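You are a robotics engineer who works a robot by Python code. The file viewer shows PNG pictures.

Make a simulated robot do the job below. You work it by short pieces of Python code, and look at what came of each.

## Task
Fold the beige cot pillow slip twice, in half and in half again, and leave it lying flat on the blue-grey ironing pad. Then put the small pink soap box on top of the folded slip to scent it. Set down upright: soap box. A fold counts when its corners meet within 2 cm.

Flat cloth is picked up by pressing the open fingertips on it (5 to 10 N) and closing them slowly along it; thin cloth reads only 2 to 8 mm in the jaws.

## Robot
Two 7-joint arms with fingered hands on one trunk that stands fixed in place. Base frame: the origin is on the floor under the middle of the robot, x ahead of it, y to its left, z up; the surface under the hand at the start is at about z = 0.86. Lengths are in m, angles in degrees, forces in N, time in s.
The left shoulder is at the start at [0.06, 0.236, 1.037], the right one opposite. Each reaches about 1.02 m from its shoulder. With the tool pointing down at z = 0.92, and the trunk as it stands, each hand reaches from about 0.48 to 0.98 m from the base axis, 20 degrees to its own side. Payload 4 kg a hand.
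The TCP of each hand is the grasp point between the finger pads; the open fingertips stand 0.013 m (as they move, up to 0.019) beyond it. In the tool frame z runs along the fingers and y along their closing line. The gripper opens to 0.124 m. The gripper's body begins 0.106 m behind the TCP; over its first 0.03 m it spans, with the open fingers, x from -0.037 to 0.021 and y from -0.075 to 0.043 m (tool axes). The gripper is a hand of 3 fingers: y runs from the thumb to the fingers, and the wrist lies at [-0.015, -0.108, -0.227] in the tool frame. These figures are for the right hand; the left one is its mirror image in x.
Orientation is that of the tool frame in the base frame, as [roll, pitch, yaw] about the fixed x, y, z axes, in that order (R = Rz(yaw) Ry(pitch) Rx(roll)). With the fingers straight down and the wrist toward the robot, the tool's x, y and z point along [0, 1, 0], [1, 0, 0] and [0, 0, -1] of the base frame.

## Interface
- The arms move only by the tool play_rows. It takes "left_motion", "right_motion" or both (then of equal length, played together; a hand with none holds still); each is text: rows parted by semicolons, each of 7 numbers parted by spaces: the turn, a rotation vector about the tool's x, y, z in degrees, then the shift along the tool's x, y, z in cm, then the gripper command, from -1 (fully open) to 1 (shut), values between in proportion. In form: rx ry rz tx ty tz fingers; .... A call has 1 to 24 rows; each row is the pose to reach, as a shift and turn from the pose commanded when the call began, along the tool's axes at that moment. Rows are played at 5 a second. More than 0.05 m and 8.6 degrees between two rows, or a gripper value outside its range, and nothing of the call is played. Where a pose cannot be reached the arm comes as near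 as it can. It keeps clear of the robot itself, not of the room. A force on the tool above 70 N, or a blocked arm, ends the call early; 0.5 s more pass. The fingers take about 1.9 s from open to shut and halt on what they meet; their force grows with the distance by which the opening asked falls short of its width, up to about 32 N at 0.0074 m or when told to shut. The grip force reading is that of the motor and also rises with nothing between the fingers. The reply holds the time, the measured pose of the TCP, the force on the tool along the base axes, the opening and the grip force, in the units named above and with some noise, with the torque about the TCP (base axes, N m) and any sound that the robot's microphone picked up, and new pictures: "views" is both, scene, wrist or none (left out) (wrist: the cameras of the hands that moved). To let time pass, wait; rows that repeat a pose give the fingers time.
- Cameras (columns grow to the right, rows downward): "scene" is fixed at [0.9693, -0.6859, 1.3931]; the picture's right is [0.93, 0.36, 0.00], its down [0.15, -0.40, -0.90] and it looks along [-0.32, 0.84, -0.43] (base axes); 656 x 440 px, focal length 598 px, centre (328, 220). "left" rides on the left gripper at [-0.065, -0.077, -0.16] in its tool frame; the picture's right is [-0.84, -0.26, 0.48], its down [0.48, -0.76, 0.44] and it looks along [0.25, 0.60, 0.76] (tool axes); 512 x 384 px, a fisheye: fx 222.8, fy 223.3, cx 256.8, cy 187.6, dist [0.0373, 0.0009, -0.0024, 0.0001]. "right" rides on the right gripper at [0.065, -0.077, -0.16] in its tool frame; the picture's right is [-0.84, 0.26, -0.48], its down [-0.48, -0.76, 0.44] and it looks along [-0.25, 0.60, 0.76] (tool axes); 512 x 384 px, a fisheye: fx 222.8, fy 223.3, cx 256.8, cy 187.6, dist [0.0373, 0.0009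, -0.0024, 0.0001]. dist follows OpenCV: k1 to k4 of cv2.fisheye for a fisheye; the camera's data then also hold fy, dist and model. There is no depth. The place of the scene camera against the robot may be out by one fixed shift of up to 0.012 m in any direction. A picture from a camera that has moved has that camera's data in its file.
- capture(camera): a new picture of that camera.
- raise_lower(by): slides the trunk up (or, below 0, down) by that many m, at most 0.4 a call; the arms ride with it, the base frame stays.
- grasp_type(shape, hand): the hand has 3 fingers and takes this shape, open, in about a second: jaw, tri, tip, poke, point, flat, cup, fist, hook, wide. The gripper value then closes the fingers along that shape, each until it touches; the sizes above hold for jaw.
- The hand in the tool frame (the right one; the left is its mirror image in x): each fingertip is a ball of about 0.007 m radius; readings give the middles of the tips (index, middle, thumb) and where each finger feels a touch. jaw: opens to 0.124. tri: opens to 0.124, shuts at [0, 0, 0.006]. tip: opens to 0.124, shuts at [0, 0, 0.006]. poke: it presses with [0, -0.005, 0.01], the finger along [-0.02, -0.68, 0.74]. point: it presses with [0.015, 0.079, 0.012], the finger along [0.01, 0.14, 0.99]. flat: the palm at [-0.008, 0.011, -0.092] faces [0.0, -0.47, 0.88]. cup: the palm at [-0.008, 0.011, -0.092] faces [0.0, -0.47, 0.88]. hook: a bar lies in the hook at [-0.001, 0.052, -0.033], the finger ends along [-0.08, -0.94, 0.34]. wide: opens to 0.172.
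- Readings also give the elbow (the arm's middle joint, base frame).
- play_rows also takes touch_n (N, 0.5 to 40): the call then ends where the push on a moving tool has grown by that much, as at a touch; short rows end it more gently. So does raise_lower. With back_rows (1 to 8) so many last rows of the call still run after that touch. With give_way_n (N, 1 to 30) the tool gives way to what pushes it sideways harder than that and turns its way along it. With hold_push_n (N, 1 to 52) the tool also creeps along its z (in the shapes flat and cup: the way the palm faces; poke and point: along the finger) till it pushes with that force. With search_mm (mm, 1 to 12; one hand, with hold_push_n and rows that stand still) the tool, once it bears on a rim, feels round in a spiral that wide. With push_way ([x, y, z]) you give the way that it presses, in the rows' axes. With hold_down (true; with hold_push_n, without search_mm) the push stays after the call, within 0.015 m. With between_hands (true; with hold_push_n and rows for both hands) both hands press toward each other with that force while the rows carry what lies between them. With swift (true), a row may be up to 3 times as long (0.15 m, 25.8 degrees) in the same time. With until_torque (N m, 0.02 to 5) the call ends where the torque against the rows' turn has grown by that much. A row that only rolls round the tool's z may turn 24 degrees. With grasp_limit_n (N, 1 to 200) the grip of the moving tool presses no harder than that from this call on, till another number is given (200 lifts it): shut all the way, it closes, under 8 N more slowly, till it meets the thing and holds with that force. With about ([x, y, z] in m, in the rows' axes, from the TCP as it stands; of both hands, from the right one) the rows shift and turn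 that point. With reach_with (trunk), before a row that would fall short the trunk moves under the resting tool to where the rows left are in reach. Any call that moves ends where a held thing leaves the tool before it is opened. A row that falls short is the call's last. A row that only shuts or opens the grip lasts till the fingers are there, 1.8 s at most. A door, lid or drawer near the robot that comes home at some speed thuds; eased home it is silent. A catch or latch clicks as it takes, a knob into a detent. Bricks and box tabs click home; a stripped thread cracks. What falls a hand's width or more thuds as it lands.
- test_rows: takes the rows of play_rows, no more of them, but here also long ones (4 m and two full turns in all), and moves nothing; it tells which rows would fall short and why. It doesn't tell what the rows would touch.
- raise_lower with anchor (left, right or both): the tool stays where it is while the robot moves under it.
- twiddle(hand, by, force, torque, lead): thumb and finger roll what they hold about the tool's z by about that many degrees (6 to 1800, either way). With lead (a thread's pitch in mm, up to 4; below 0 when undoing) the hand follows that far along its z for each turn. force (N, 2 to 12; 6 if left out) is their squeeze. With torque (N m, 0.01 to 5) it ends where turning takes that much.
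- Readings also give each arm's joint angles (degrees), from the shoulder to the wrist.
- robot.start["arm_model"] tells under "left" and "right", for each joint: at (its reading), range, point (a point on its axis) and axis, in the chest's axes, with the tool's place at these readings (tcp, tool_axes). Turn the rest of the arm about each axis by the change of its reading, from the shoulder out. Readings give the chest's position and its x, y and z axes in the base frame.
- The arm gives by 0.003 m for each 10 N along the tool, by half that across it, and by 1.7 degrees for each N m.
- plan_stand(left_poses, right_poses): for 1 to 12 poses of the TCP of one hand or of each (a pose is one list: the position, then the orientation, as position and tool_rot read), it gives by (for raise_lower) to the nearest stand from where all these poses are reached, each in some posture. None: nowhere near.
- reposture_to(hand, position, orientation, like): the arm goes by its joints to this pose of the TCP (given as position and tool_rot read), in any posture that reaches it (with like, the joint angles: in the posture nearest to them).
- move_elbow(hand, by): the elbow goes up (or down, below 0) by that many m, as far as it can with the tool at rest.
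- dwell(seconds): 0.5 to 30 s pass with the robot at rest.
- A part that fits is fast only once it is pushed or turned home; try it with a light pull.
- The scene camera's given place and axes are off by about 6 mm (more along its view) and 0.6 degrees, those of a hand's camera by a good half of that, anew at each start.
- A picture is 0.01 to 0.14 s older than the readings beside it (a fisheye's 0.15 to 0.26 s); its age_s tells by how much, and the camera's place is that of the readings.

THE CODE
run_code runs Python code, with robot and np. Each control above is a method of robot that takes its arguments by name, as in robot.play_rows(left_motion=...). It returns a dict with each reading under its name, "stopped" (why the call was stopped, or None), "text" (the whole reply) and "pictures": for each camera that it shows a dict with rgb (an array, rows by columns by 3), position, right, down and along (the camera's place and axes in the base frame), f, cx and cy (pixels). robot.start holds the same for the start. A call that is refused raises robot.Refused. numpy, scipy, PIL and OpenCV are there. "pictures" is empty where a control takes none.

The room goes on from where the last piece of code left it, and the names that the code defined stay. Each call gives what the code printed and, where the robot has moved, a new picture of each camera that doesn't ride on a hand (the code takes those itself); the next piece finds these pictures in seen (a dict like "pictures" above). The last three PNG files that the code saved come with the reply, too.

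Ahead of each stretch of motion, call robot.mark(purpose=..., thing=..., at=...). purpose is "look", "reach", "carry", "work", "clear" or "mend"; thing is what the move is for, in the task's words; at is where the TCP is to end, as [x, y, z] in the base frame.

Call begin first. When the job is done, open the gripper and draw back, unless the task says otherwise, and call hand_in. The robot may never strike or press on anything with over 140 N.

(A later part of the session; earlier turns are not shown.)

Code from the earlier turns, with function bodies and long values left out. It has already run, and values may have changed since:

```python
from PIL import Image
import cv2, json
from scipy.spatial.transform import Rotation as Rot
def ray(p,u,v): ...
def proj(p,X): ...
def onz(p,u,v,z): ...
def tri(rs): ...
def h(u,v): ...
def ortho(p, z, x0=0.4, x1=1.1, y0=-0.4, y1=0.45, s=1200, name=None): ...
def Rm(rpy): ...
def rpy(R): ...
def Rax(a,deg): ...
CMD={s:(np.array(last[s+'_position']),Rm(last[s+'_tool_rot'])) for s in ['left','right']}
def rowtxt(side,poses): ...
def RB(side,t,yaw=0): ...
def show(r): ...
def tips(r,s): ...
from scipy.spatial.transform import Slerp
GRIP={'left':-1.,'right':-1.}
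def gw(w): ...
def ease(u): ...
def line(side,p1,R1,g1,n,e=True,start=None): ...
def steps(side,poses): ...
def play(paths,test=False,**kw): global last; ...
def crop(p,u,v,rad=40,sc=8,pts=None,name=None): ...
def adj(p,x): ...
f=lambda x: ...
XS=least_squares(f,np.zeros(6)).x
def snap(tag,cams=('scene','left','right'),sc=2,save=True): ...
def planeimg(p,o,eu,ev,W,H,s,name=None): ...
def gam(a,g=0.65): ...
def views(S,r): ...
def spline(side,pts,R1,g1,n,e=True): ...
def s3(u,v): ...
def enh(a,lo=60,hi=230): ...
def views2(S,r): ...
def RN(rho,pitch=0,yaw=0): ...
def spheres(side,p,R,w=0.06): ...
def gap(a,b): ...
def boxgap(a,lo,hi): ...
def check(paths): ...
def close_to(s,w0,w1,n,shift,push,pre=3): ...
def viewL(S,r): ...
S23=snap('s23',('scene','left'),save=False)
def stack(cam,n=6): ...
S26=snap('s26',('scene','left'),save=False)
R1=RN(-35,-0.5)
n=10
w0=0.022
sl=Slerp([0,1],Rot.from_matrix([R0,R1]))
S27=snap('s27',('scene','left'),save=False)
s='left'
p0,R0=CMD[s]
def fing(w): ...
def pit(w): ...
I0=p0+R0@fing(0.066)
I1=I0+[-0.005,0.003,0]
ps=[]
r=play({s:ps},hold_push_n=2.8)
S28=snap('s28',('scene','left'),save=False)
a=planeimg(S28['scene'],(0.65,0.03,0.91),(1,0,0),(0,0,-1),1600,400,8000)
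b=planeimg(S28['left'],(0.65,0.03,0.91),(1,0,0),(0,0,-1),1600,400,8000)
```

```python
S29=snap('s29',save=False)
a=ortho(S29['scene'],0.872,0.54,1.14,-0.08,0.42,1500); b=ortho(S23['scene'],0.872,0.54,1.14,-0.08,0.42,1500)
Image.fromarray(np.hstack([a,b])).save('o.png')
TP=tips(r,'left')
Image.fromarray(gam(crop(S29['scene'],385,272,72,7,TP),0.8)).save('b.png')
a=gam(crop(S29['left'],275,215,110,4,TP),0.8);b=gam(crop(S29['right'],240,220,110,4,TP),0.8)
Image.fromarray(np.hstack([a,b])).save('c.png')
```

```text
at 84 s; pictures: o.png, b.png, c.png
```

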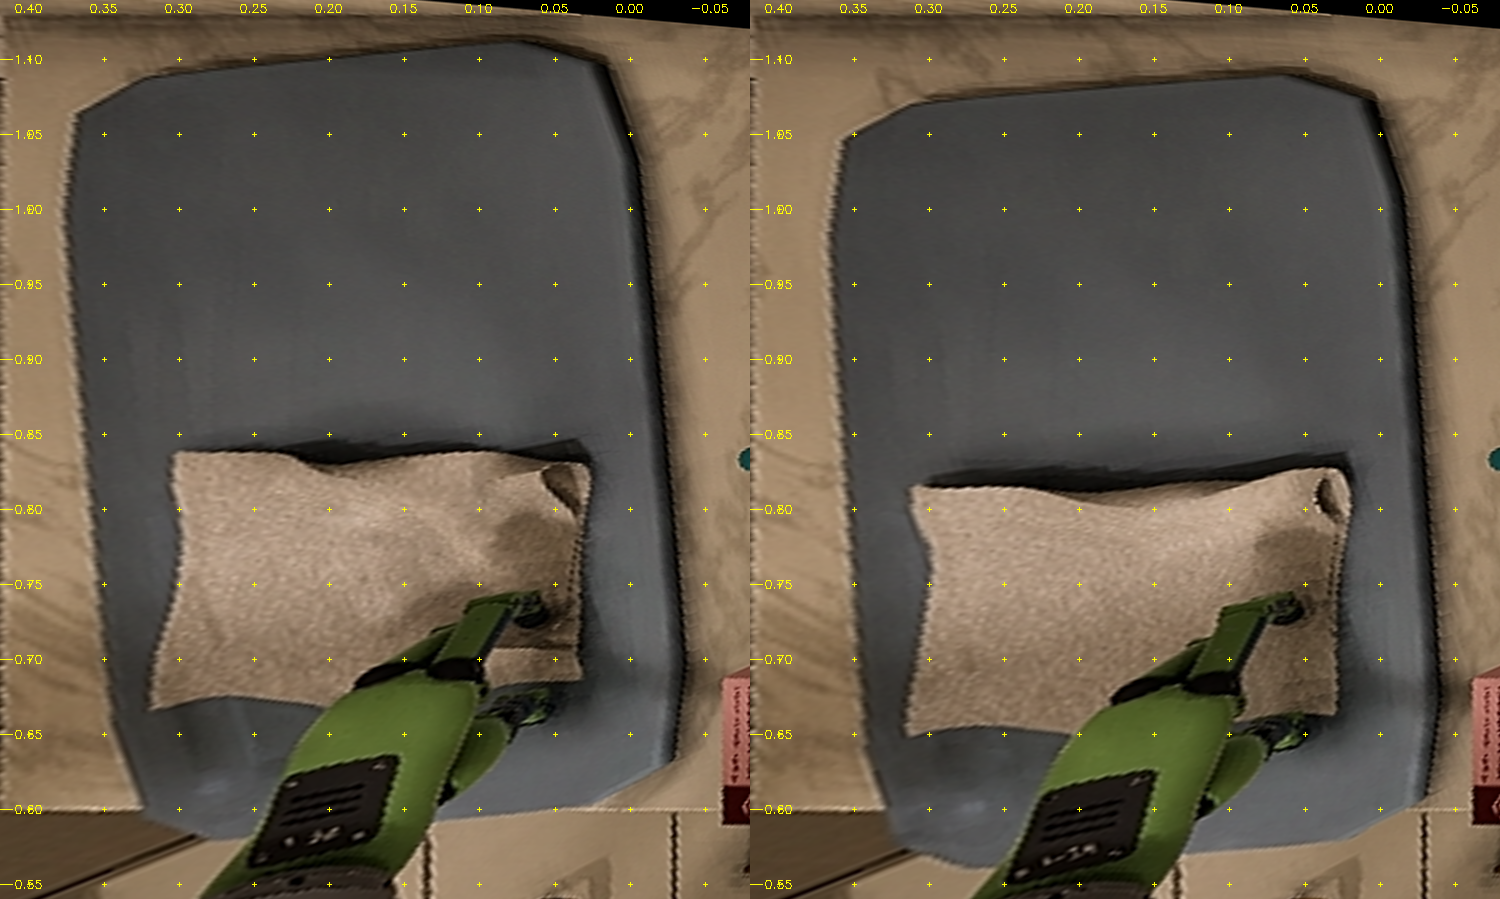

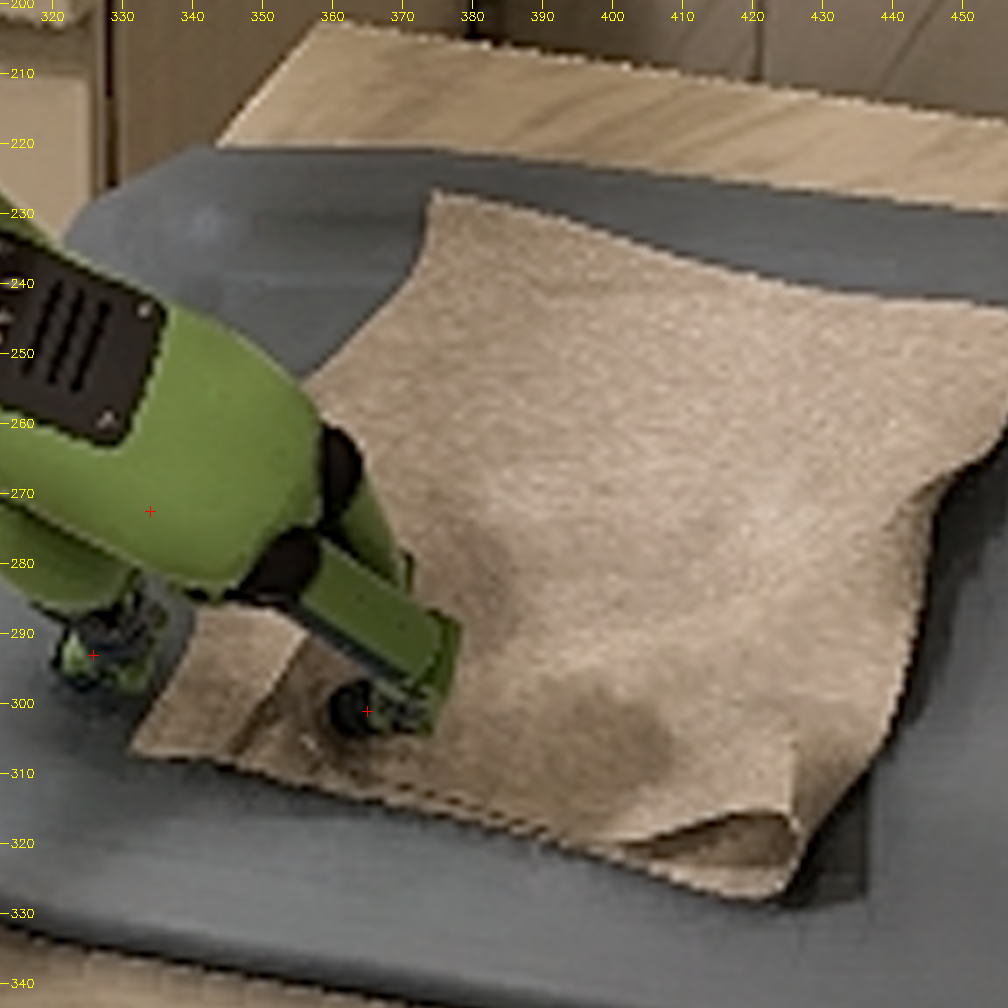

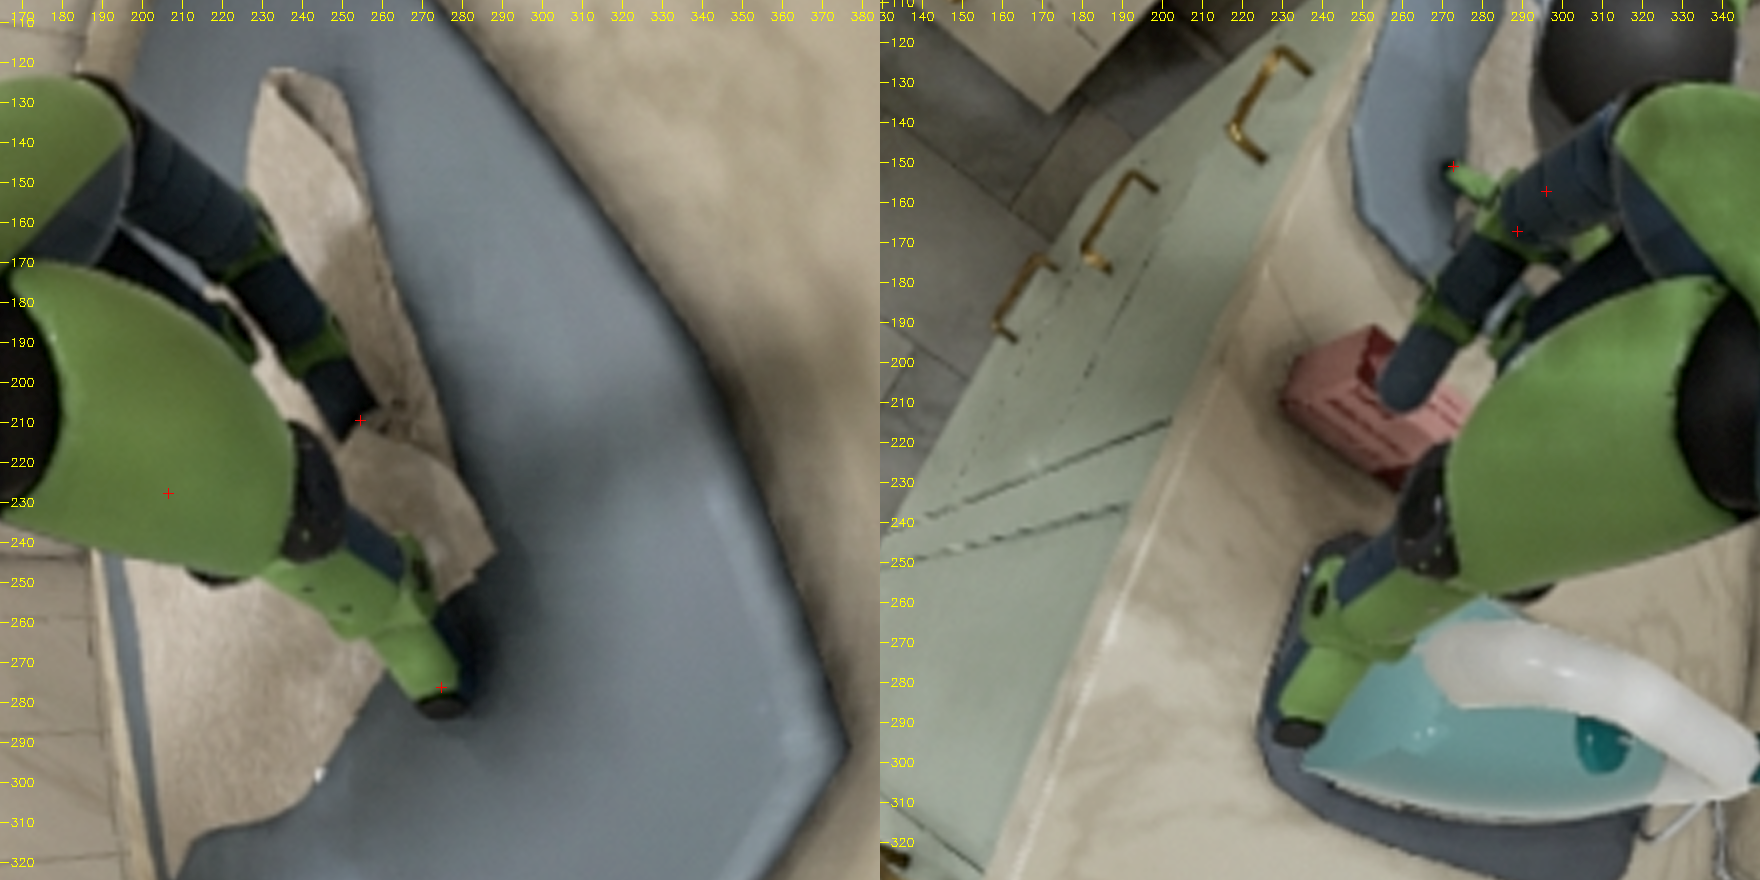

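```python
def multi(cam,n=6):
    ps=[robot.capture(camera=cam)['pictures'][cam] for _ in range(n)]
    p=dict(ps[0]); p['rgb']=np.mean([q['rgb'].astype(float) for q in ps],0).round().astype(np.uint8)
    return adj(p,XS) if cam=='scene' else p
M={c:multi(c) for c in ('scene','left')}
a=gam(crop(M['scene'],352,298,30,15,TP),0.8); b=gam(crop(M['left'],268,228,36,12,TP),0.8)
b=np.pad(b,((0,a.shape[0]-b.shape[0]),(0,0),(0,0)))
Image.fromarray(np.hstack([a,b])).save('a.png')
```

```text
at 84 s; pictures: a.png
```

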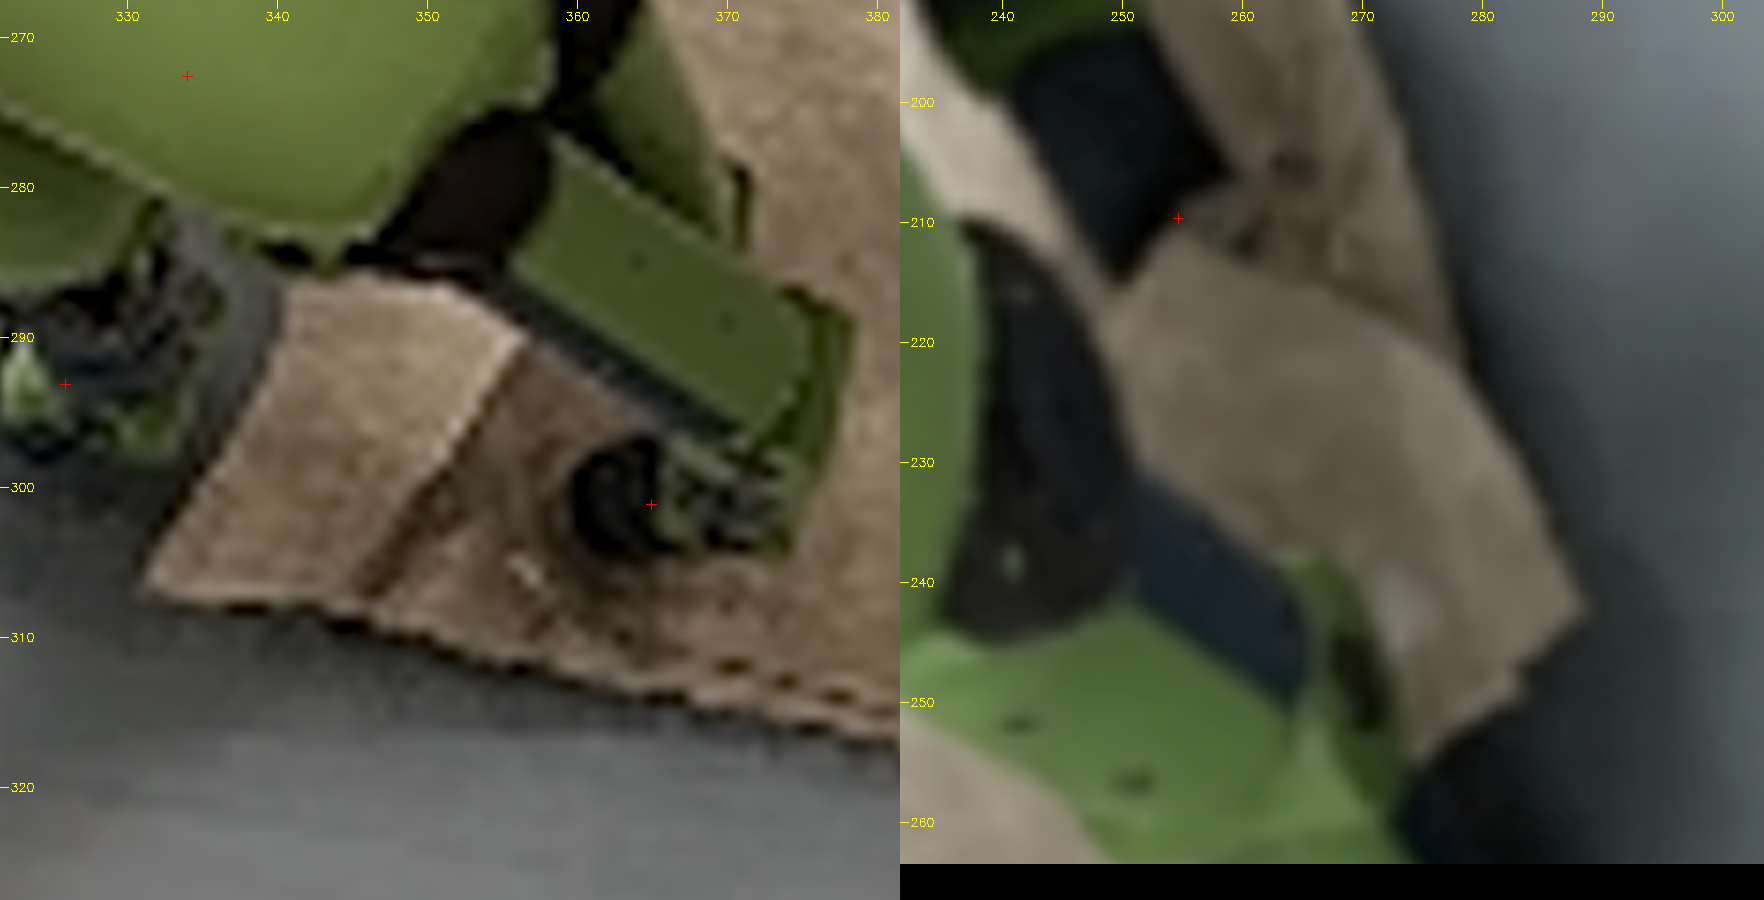

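```python
P,L=M['scene'],M['left']
def plane(p,a,b):
    o,d1=ray(p,*a);_,d2=ray(p,*b); n=np.cross(d1,d2); n/=np.linalg.norm(n); return o,n
o,n=plane(P,(344.5,306),(356.5,290))
for uv in [(278,222),(272,218.5),(266,215.5),(260,213),(254,210)]:
    c,d=ray(L,*uv); t=(o-c)@n/(d@n); print(uv,np.round(c+t*d,4))
print('corner',tri([ray(P,331,307),ray(L,288.5,242)]))
print('edge',[np.round(onz(P,*uv,0.875),4) for uv in [(331,307),(335,299),(340,290),(345,308.5),(360,313),(380,317)]])
print([np.round(onz(L,*uv,0.875),4) for uv in [(288.5,242),(283,248),(275,255),(278,222),(274,205),(269,193)]])
print(np.round(tips(r,'left'),4))
a=ortho(L,0.875,0.64,0.86,0.0,0.2,4000); b=ortho(P,0.875,0.64,0.86,0.0,0.2,4000)
Image.fromarray(gam(np.hstack([a,b]),0.8)).save('o.png')
```

```text
(278, 222) [0.7075 0.0314 0.8763]
(272, 218.5) [0.7104 0.0308 0.8815]
(266, 215.5) [0.7132 0.0307 0.8863]
(260, 213) [0.7158 0.0313 0.8908]
(254, 210) [0.7185 0.0312 0.8955]
corner (array([0.68813359, 0.0297046 , 0.87383939]), [np.float64(0.00043419616147098456), np.float64(0.0004341961614711353)])
edge [array([0.6889, 0.0273, 0.875 ]), array([0.6868, 0.0501, 0.875 ]), array([0.685 , 0.0771, 0.875 ]), array([0.71  , 0.0311, 0.875 ]), array([0.7349, 0.0278, 0.875 ]), array([0.7656, 0.0285, 0.875 ])]
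[array([0.6877, 0.029 , 0.875 ]), array([0.6871, 0.0379, 0.875 ]), array([0.6874, 0.0513, 0.875 ]), array([0.7086, 0.033 , 0.875 ]), array([0.7241, 0.0305, 0.875 ]), array([0.7381, 0.0314, 0.875 ])]
[[0.7344 0.0524 0.8808]
 [0.6959 0.0221 0.9395]
 [0.6699 0.0545 0.8792]]
at 84 s; pictures: o.png
```

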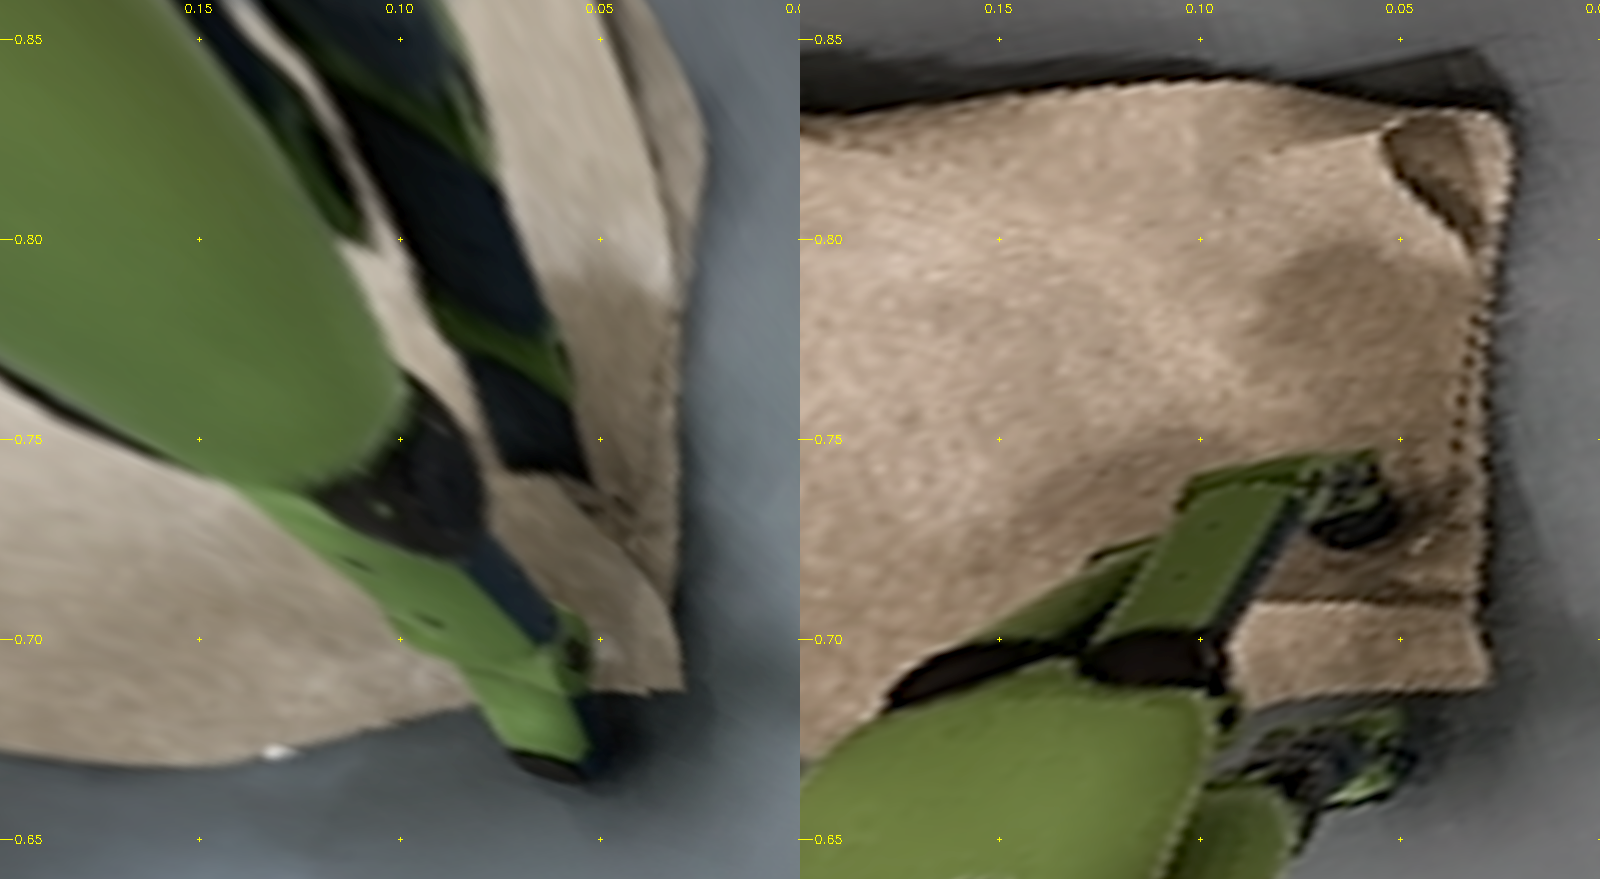

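```python
from scipy.optimize import brentq
def IT(w):
    I=np.array([-0.0001,w/2+0.0065,np.interp(w,[0,0.033,0.05,0.066,0.124],[0.0044,0.0049,0.0051,0.0050,0.005])])
    T=np.array([0.001,-(w/2+0.008),np.interp(w,[0,0.03,0.05,0.065,0.08,0.124],[0.007,0.0074,0.0073,0.0069,0.0061,0.002])])
    return I,T
def pose_it(idx,zt,w,rho=-35):
    I,T=IT(w)
    f=lambda a:(RN(rho,a)@(T-I))[2]-(zt-idx[2])
    a=brentq(f,-30,30); R=RN(rho,a)
    return np.array(idx)-R@I,R,gw(w)
def st(r):
    T=tips(r,'left'); print('idx',np.round(T[0],4),'thb',np.round(T[2],4),'w',r['left_width'],'F',r['left_contact_force'],'tq',r['left_torque'],'grip',r['left_grasp_force'],'touch',r['left_touch'],'|',r['stopped']); print('  tool tips',r['left_fingertips'][0],r['left_fingertips'][2],'pos',r['left_position'],r['left_tool_rot'],'cmd',np.round(CMD['left'][0],4))
GRIP['left']=gw(0.05)
ps=[pose_it((0.7344,0.0524,0.8804),0.8815,0.05),pose_it((0.7344,0.0524,0.8802),0.8822,0.05)]
for u in ease(np.arange(1,7)/6):
    ps.append(pose_it((0.7344+0.028*u,0.0524,0.8802),0.8822,0.05+0.026*u))
for p,R,g in ps: print(np.round(p,4),np.round(Rot.from_matrix(R).as_euler('xyz',degrees=True),1),round(g,3))
robot.mark(purpose='mend',thing='beige cot pillow slip',at=[float(x) for x in ps[-1][0]])
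r=play({'left':ps}); st(r)
S30={c:multi(c,4) for c in ('scene','left')}
TP=tips(r,'left')
a=gam(crop(S30['scene'],378,290,60,8,TP),0.8); b=gam(crop(S30['left'],260,205,96,5,TP),0.8)
Image.fromarray(np.hstack([a,b])).save('a.png')
a=ortho(S30['left'],0.875,0.64,0.86,0.0,0.2,4000); b=ortho(S30['scene'],0.875,0.64,0.86,0.0,0.2,4000)
Image.fromarray(gam(np.hstack([a,b]),0.8)).save('o.png')
```

```text
[0.7031 0.0496 0.8857] [-177.5  -35.    88.6] 0.194
[0.7031 0.0496 0.886 ] [-176.6  -35.    88. ] 0.194
[0.7042 0.0496 0.886 ] [-176.7  -35.    88.1] 0.162
[0.7073 0.0496 0.8859] [-177.   -35.    88.3] 0.077
[0.7106 0.0496 0.8858] [-177.3  -35.    88.5] -0.016
[0.7139 0.0496 0.8857] [-177.7  -35.    88.7] -0.109
[0.7169 0.0496 0.8856] [-178.   -35.    88.9] -0.195
[0.718  0.0496 0.8856] [-178.1  -35.    88.9] -0.226
idx [0.7663 0.0529 0.8798] thb [0.6709 0.0537 0.8826] w 0.0801 F [-0.6, -0.4, 2.2] tq [0.02, -0.07, 0.02] grip 0.0 touch [[-0.0041, 0.0511, 0.0129], None, None] | None
  tool tips [-0.0011, 0.0492, 0.0057] [0.0002, -0.0462, 0.0055] pos [0.7172, 0.0505, 0.8861] [-178.6, -34.8, 89.3] cmd [0.718  0.0496 0.8856]
at 86 s; pictures: scene, a.png, o.png
```

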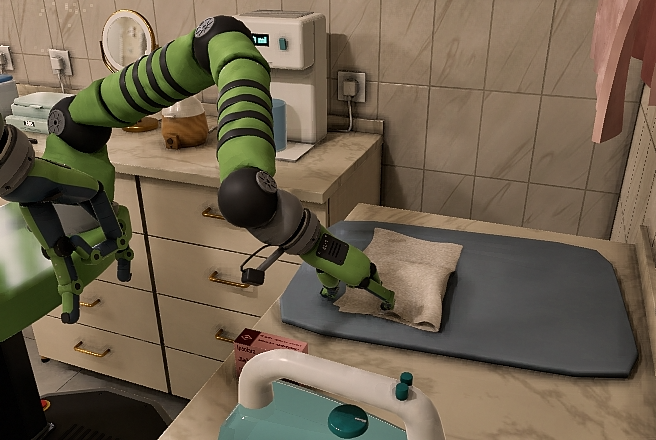

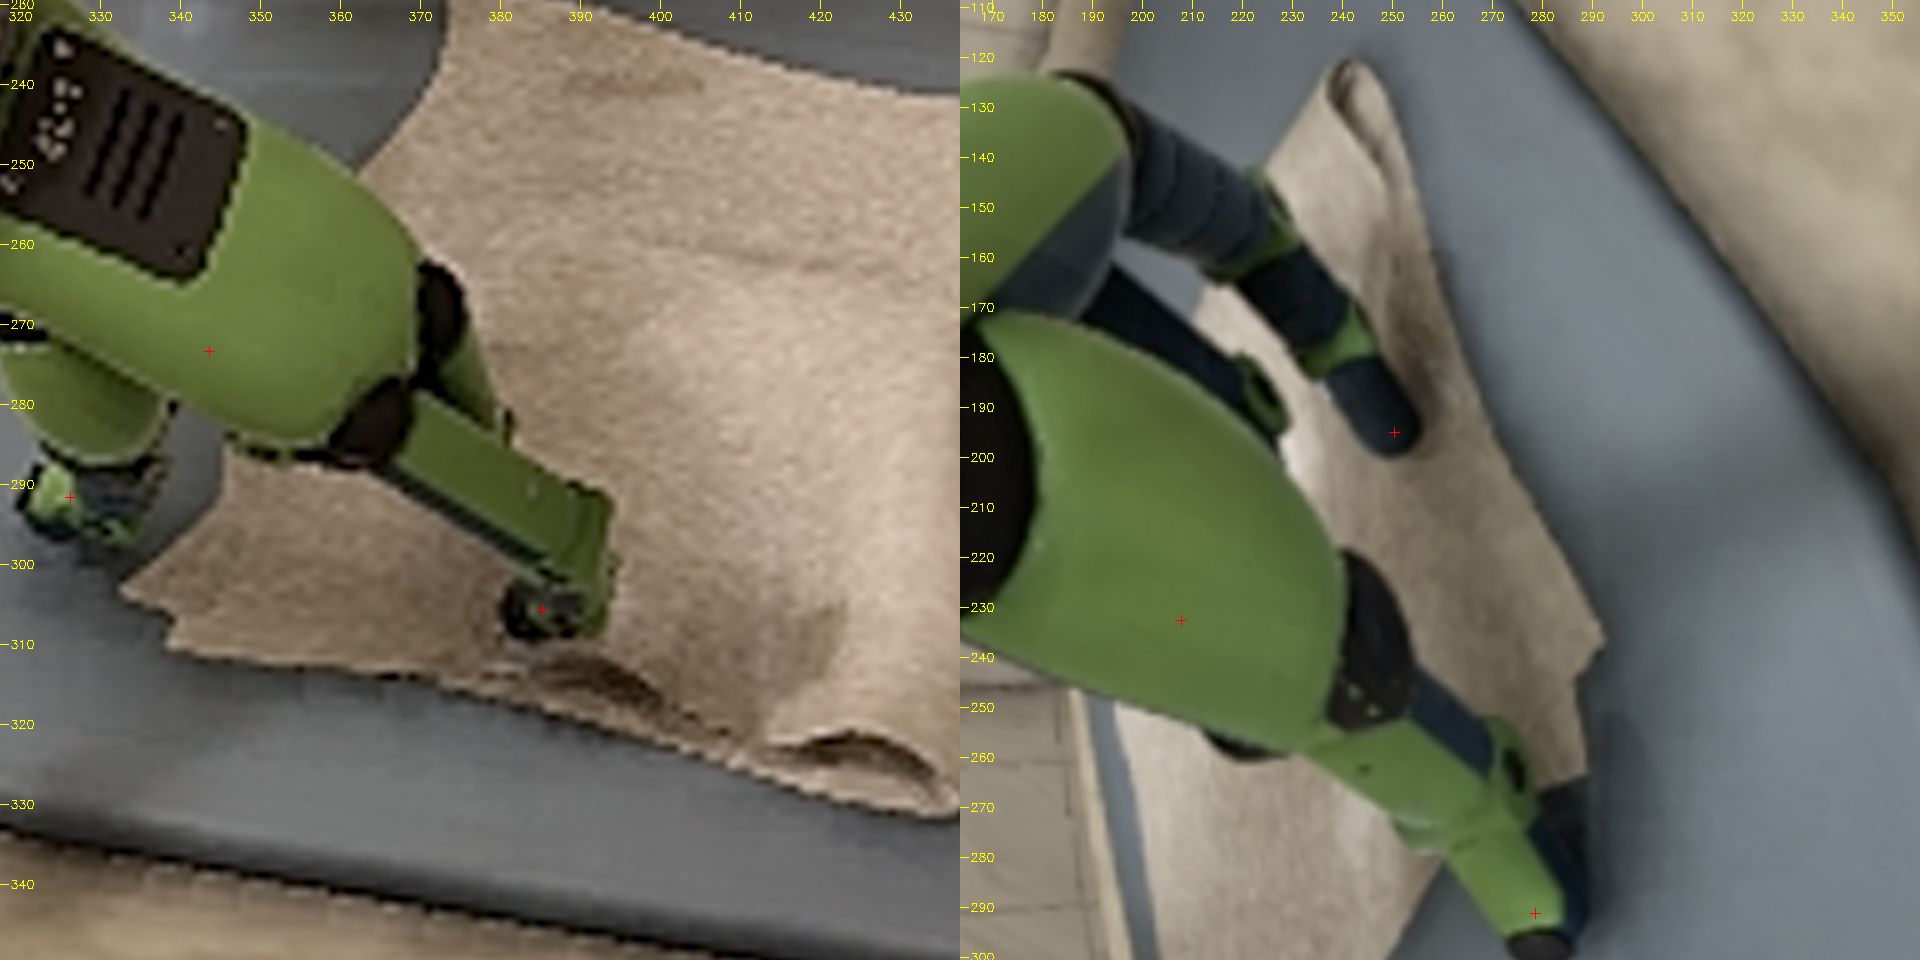

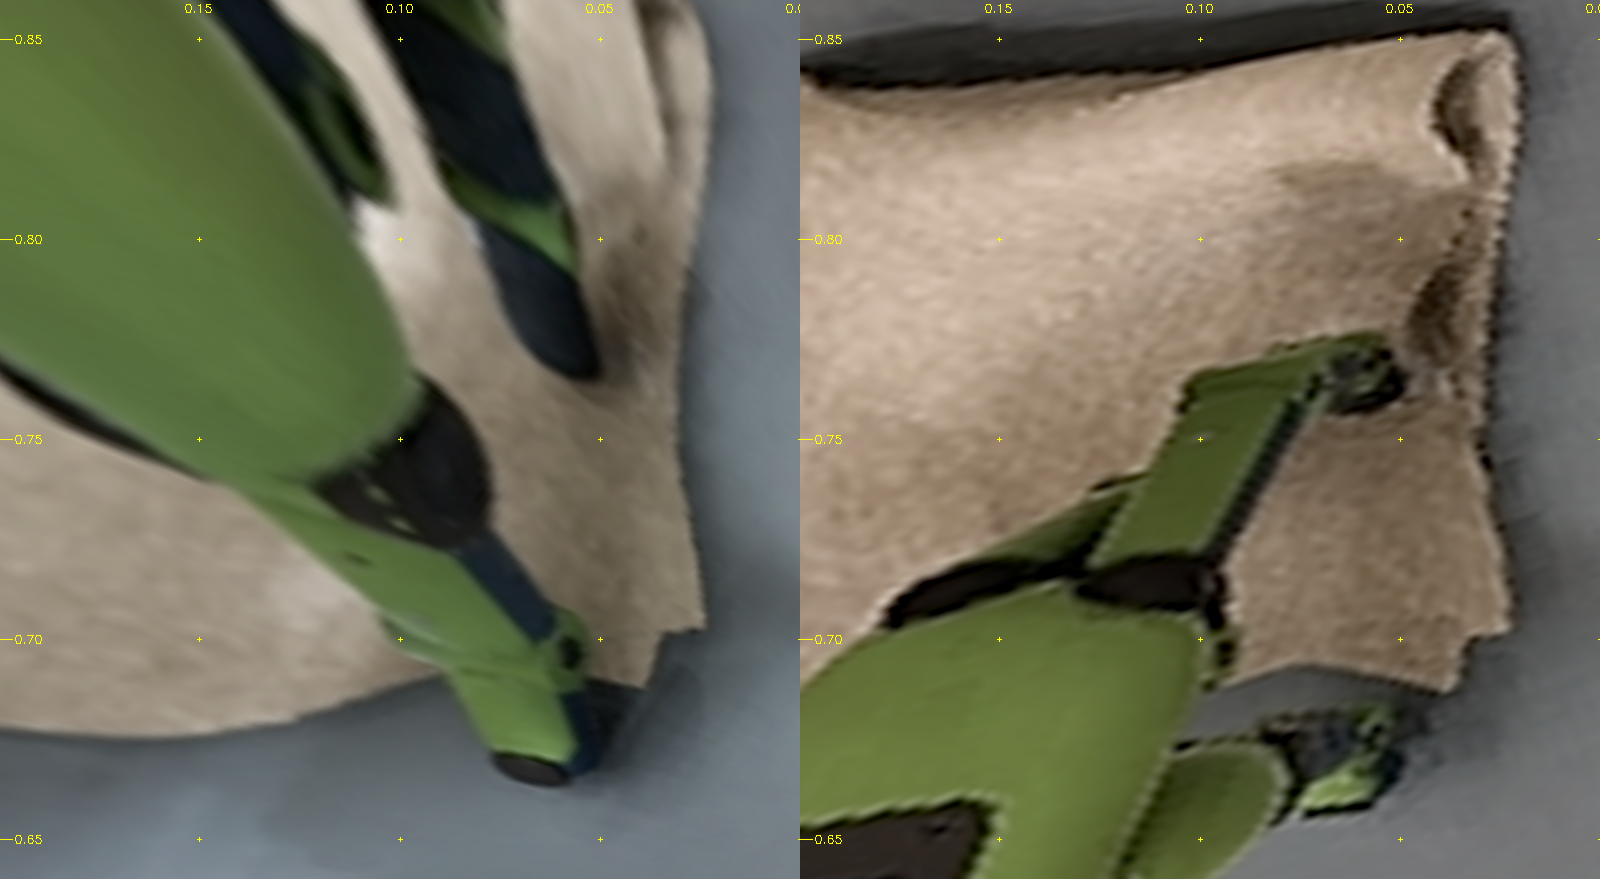

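```python
def IT(w):
    I=np.array([-0.0001,w/2+0.0065,np.interp(w,[0,0.033,0.05,0.066,0.124],[0.0044,0.0049,0.0051,0.0050,0.005])])
    T=np.array([0.0008,-(w/2+0.008),np.interp(w,[0,0.03,0.05,0.065,0.08,0.124],[0.007,0.0074,0.0073,0.0067,0.0056,0.002])])
    return I,T
def pose_x(xi,xt,zi,zt,y=0.0524,rho=-35): return pose_it((xi,y,zi),zt,max(xi-xt-0.0145,0),rho)
xt=[0.674,0.678,0.682,0.686,0.690,0.694,0.698,0.702,0.705]
zt=[0.8812,0.8803,0.8799,0.8799,0.8799,0.8799,0.8799,0.8799,0.8799]
ps=[pose_x(0.7624-0.002*k/8,a,0.8806,b) for k,(a,b) in enumerate(zip(xt,zt))]
robot.mark(purpose='reach',thing='beige cot pillow slip',at=[float(x) for x in ps[-1][0]])
r=play({'left':ps}); st(r)
def look2(n=4):
    S={c:multi(c,n) for c in ('scene','left')}
    TP=tips(r,'left')
    a=gam(crop(S['scene'],378,290,60,8,TP),0.8); b=gam(crop(S['left'],260,205,96,5,TP),0.8)
    Image.fromarray(np.hstack([a,b])).save('a.png'); return S
S31=look2()
a=ortho(S31['scene'],0.872,0.54,1.14,-0.08,0.42,1300); b=ortho(S30['scene'],0.872,0.54,1.14,-0.08,0.42,1300)
Image.fromarray(np.hstack([a,b])).save('o.png')
```

```text
idx [0.7597 0.0516 0.8797] thb [0.7052 0.0541 0.8781] w 0.0395 F [-0.1, 1.2, 3.6] tq [0.01, 0.0, -0.04] grip 0.0 touch [None, None, [-0.0034, -0.0281, 0.0131]] | None
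  tool tips [-0.0008, 0.0265, 0.0048] [0.0001, -0.0279, 0.0079] pos [0.7332, 0.0495, 0.8843] [-179.5, -35.0, 89.8] cmd [0.7335 0.0496 0.8851]
at 88 s; pictures: scene, a.png, o.png
```

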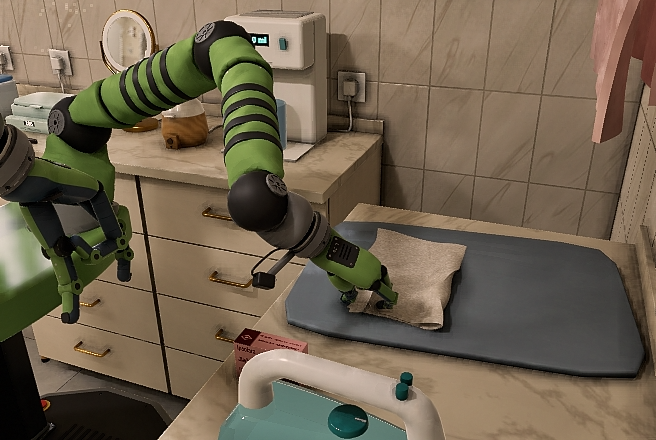

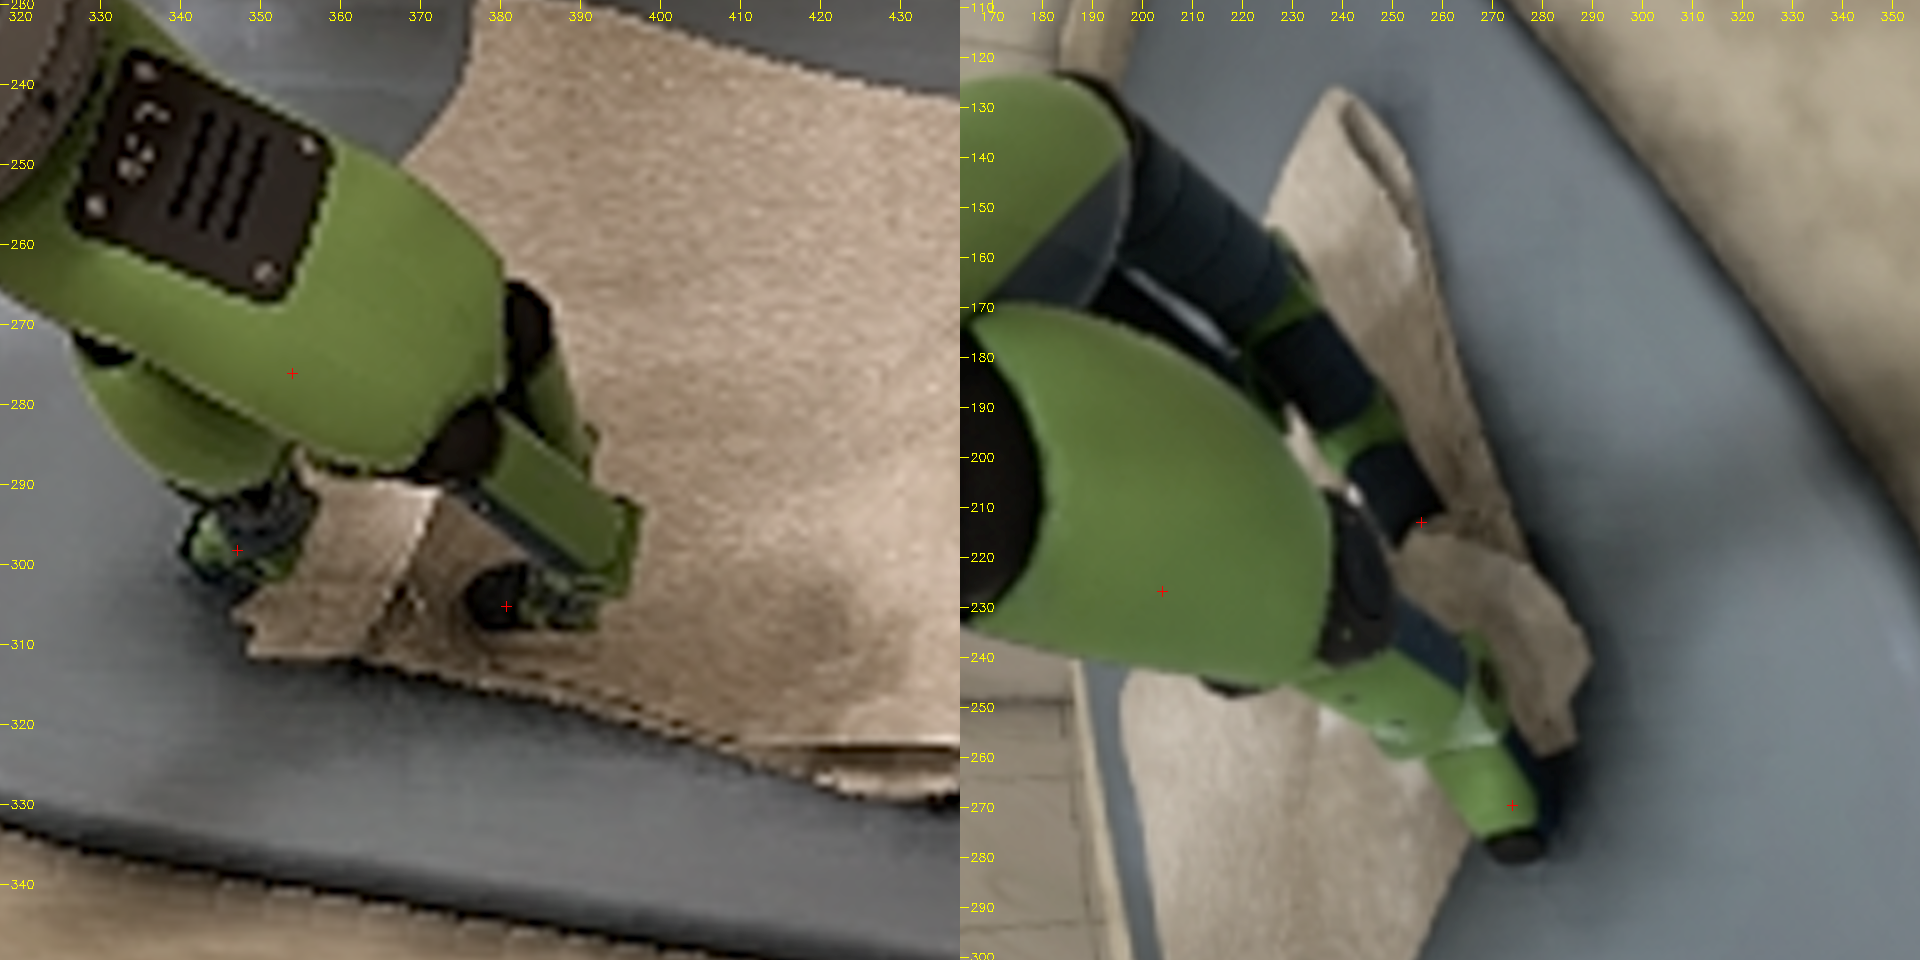

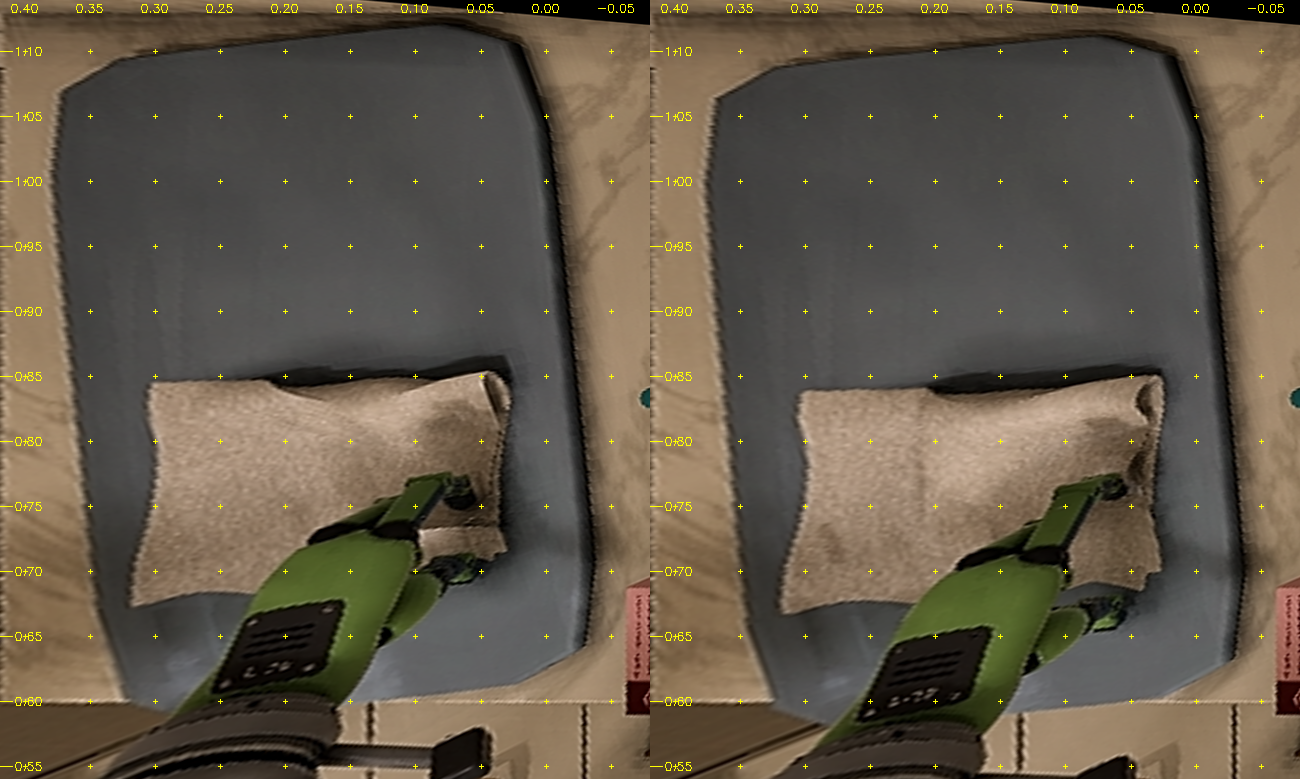

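```python
M={c:multi(c,8) for c in ('scene','left')}
TP=tips(r,'left')
a=gam(crop(M['scene'],368,302,30,15,TP),0.7); b=gam(crop(M['left'],268,232,36,12,TP),0.7)
b=np.pad(b,((0,a.shape[0]-b.shape[0]),(0,0),(0,0)))
Image.fromarray(np.hstack([a,b])).save('a.png')
def padmask(p):
    im=ortho_raw(p,0.872,0.5,1.16,-0.1,0.44,1000).astype(float)
    return im
def ortho_raw(p,z,x0,x1,y0,y1,s):
    H=int((x1-x0)*s);W=int((y1-y0)*s)
    xs=x1-(np.arange(H)+.5)/s; ys=y1-(np.arange(W)+.5)/s
    X=np.stack([np.repeat(xs,W),np.tile(ys,H),np.full(H*W,z)],1)
    uv=proj(p,X).astype(np.float32)
    return cv2.remap(p['rgb'],uv[:,0].reshape(H,W),uv[:,1].reshape(H,W),cv2.INTER_CUBIC)
def padpose(p,ref):
    def m(q):
        im=padmask(q); return np.clip((im[...,0]-im[...,2])/(im.sum(2)+20)/0.10,0,1).astype(np.float32)
    A,B=cv2.GaussianBlur(m(ref),(0,0),3),cv2.GaussianBlur(m(p),(0,0),3)
    xs=1.16-(np.arange(A.shape[0])+.5)/1000; ys=0.44-(np.arange(A.shape[1])+.5)/1000
    X,Y=np.meshgrid(xs,ys,indexing='ij')
    mk=((X>0.88)&(X<1.10)&(Y<0.40)&(Y>-0.05))|((X>0.61)&(X<0.88)&(Y<0.01)&(Y>-0.05))
    from scipy.ndimage import map_coordinates
    from scipy.optimize import minimize
    c=np.array([0.83,0.16]); x,y=X[mk][::7],Y[mk][::7]; a=A[mk][::7]
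    def f(v):
        t=np.radians(v[2]); xx=c[0]+(x-c[0])*np.cos(t)-(y-c[1])*np.sin(t)+v[0]/100; yy=c[1]+(x-c[0])*np.sin(t)+(y-c[1])*np.cos(t)+v[1]/100
        ok=xx<1.118
        return np.mean(((map_coordinates(B,[(1.16-xx)*1000-.5,(0.44-yy)*1000-.5],order=1)-a)**2)[ok])
    return min((minimize(f,[k,k/2,0.5],method='Nelder-Mead') for k in (0.1,1.5,3)),key=lambda o:o.fun).x.round(2)
S0=adj(robot.start['pictures']['scene'],XS)
for nm,q in (('S23',S23['scene']),('S30',S30['scene']),('now',M['scene'])): print(nm,padpose(q,S0))
```

```text
S23 [ 0.06 -0.12  0.09]
S30 [1.96 0.56 1.11]
now [2.69 0.68 2.06]
at 88 s; pictures: a.png
```

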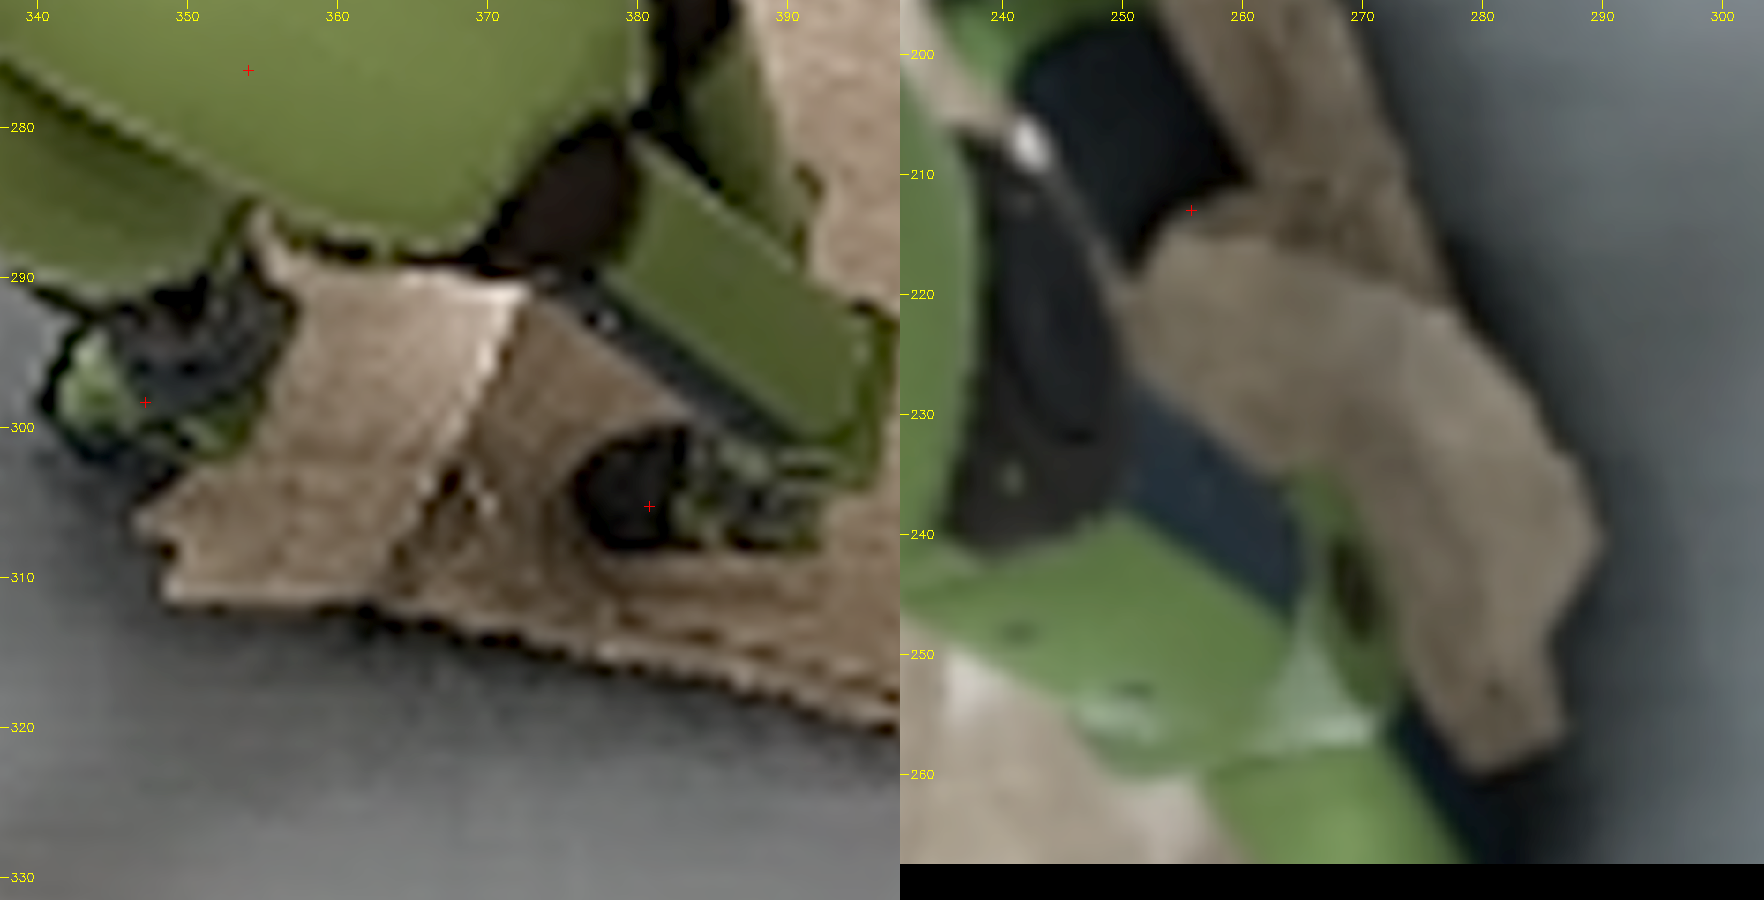

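```python
g=GRIP['left']; p0,R0=CMD['left']
R1=Rax([0,1,0],-0.8)@R0
ps=[(p0+[0,0,-0.0005],R1,g)]*2+line('left',p0+[-0.028,-0.001,-0.0005],R1,g,7,start=(p0+[0,0,-0.0005],R1,g))
robot.mark(purpose='mend',thing='blue-grey ironing pad',at=[float(x) for x in ps[-1][0]])
r=play({'left':ps},hold_push_n=7); st(r)
S32=look2(6); print(padpose(S32['scene'],S0))
M=S32;TP=tips(r,'left'); c=proj(M['scene'],np.array([r['left_position']]))[0]
a=gam(crop(M['scene'],c[0]+3,c[1]+2,30,15,TP),0.7); b=gam(crop(M['left'],268,232,36,12,TP),0.7)
b=np.pad(b,((0,a.shape[0]-b.shape[0]),(0,0),(0,0)))
Image.fromarray(np.hstack([a,b])).save('b.png')
```

```text
idx [0.7284 0.0521 0.881 ] thb [0.6799 0.0557 0.8768] w 0.039 F [-2.7, 0.3, 8.0] tq [0.02, 0.15, 0.0] grip 11.9 touch [None, None, [-0.0025, -0.0269, 0.0131]] | None
  tool tips [-0.0002, 0.0227, 0.0027] [0.0006, -0.0258, 0.008] pos [0.7057, 0.0507, 0.8832] [179.5, -35.0, 90.4] cmd [0.7057 0.0507 0.8832]
[1.   0.56 0.73]
at 92 s; pictures: scene, a.png, b.png
```

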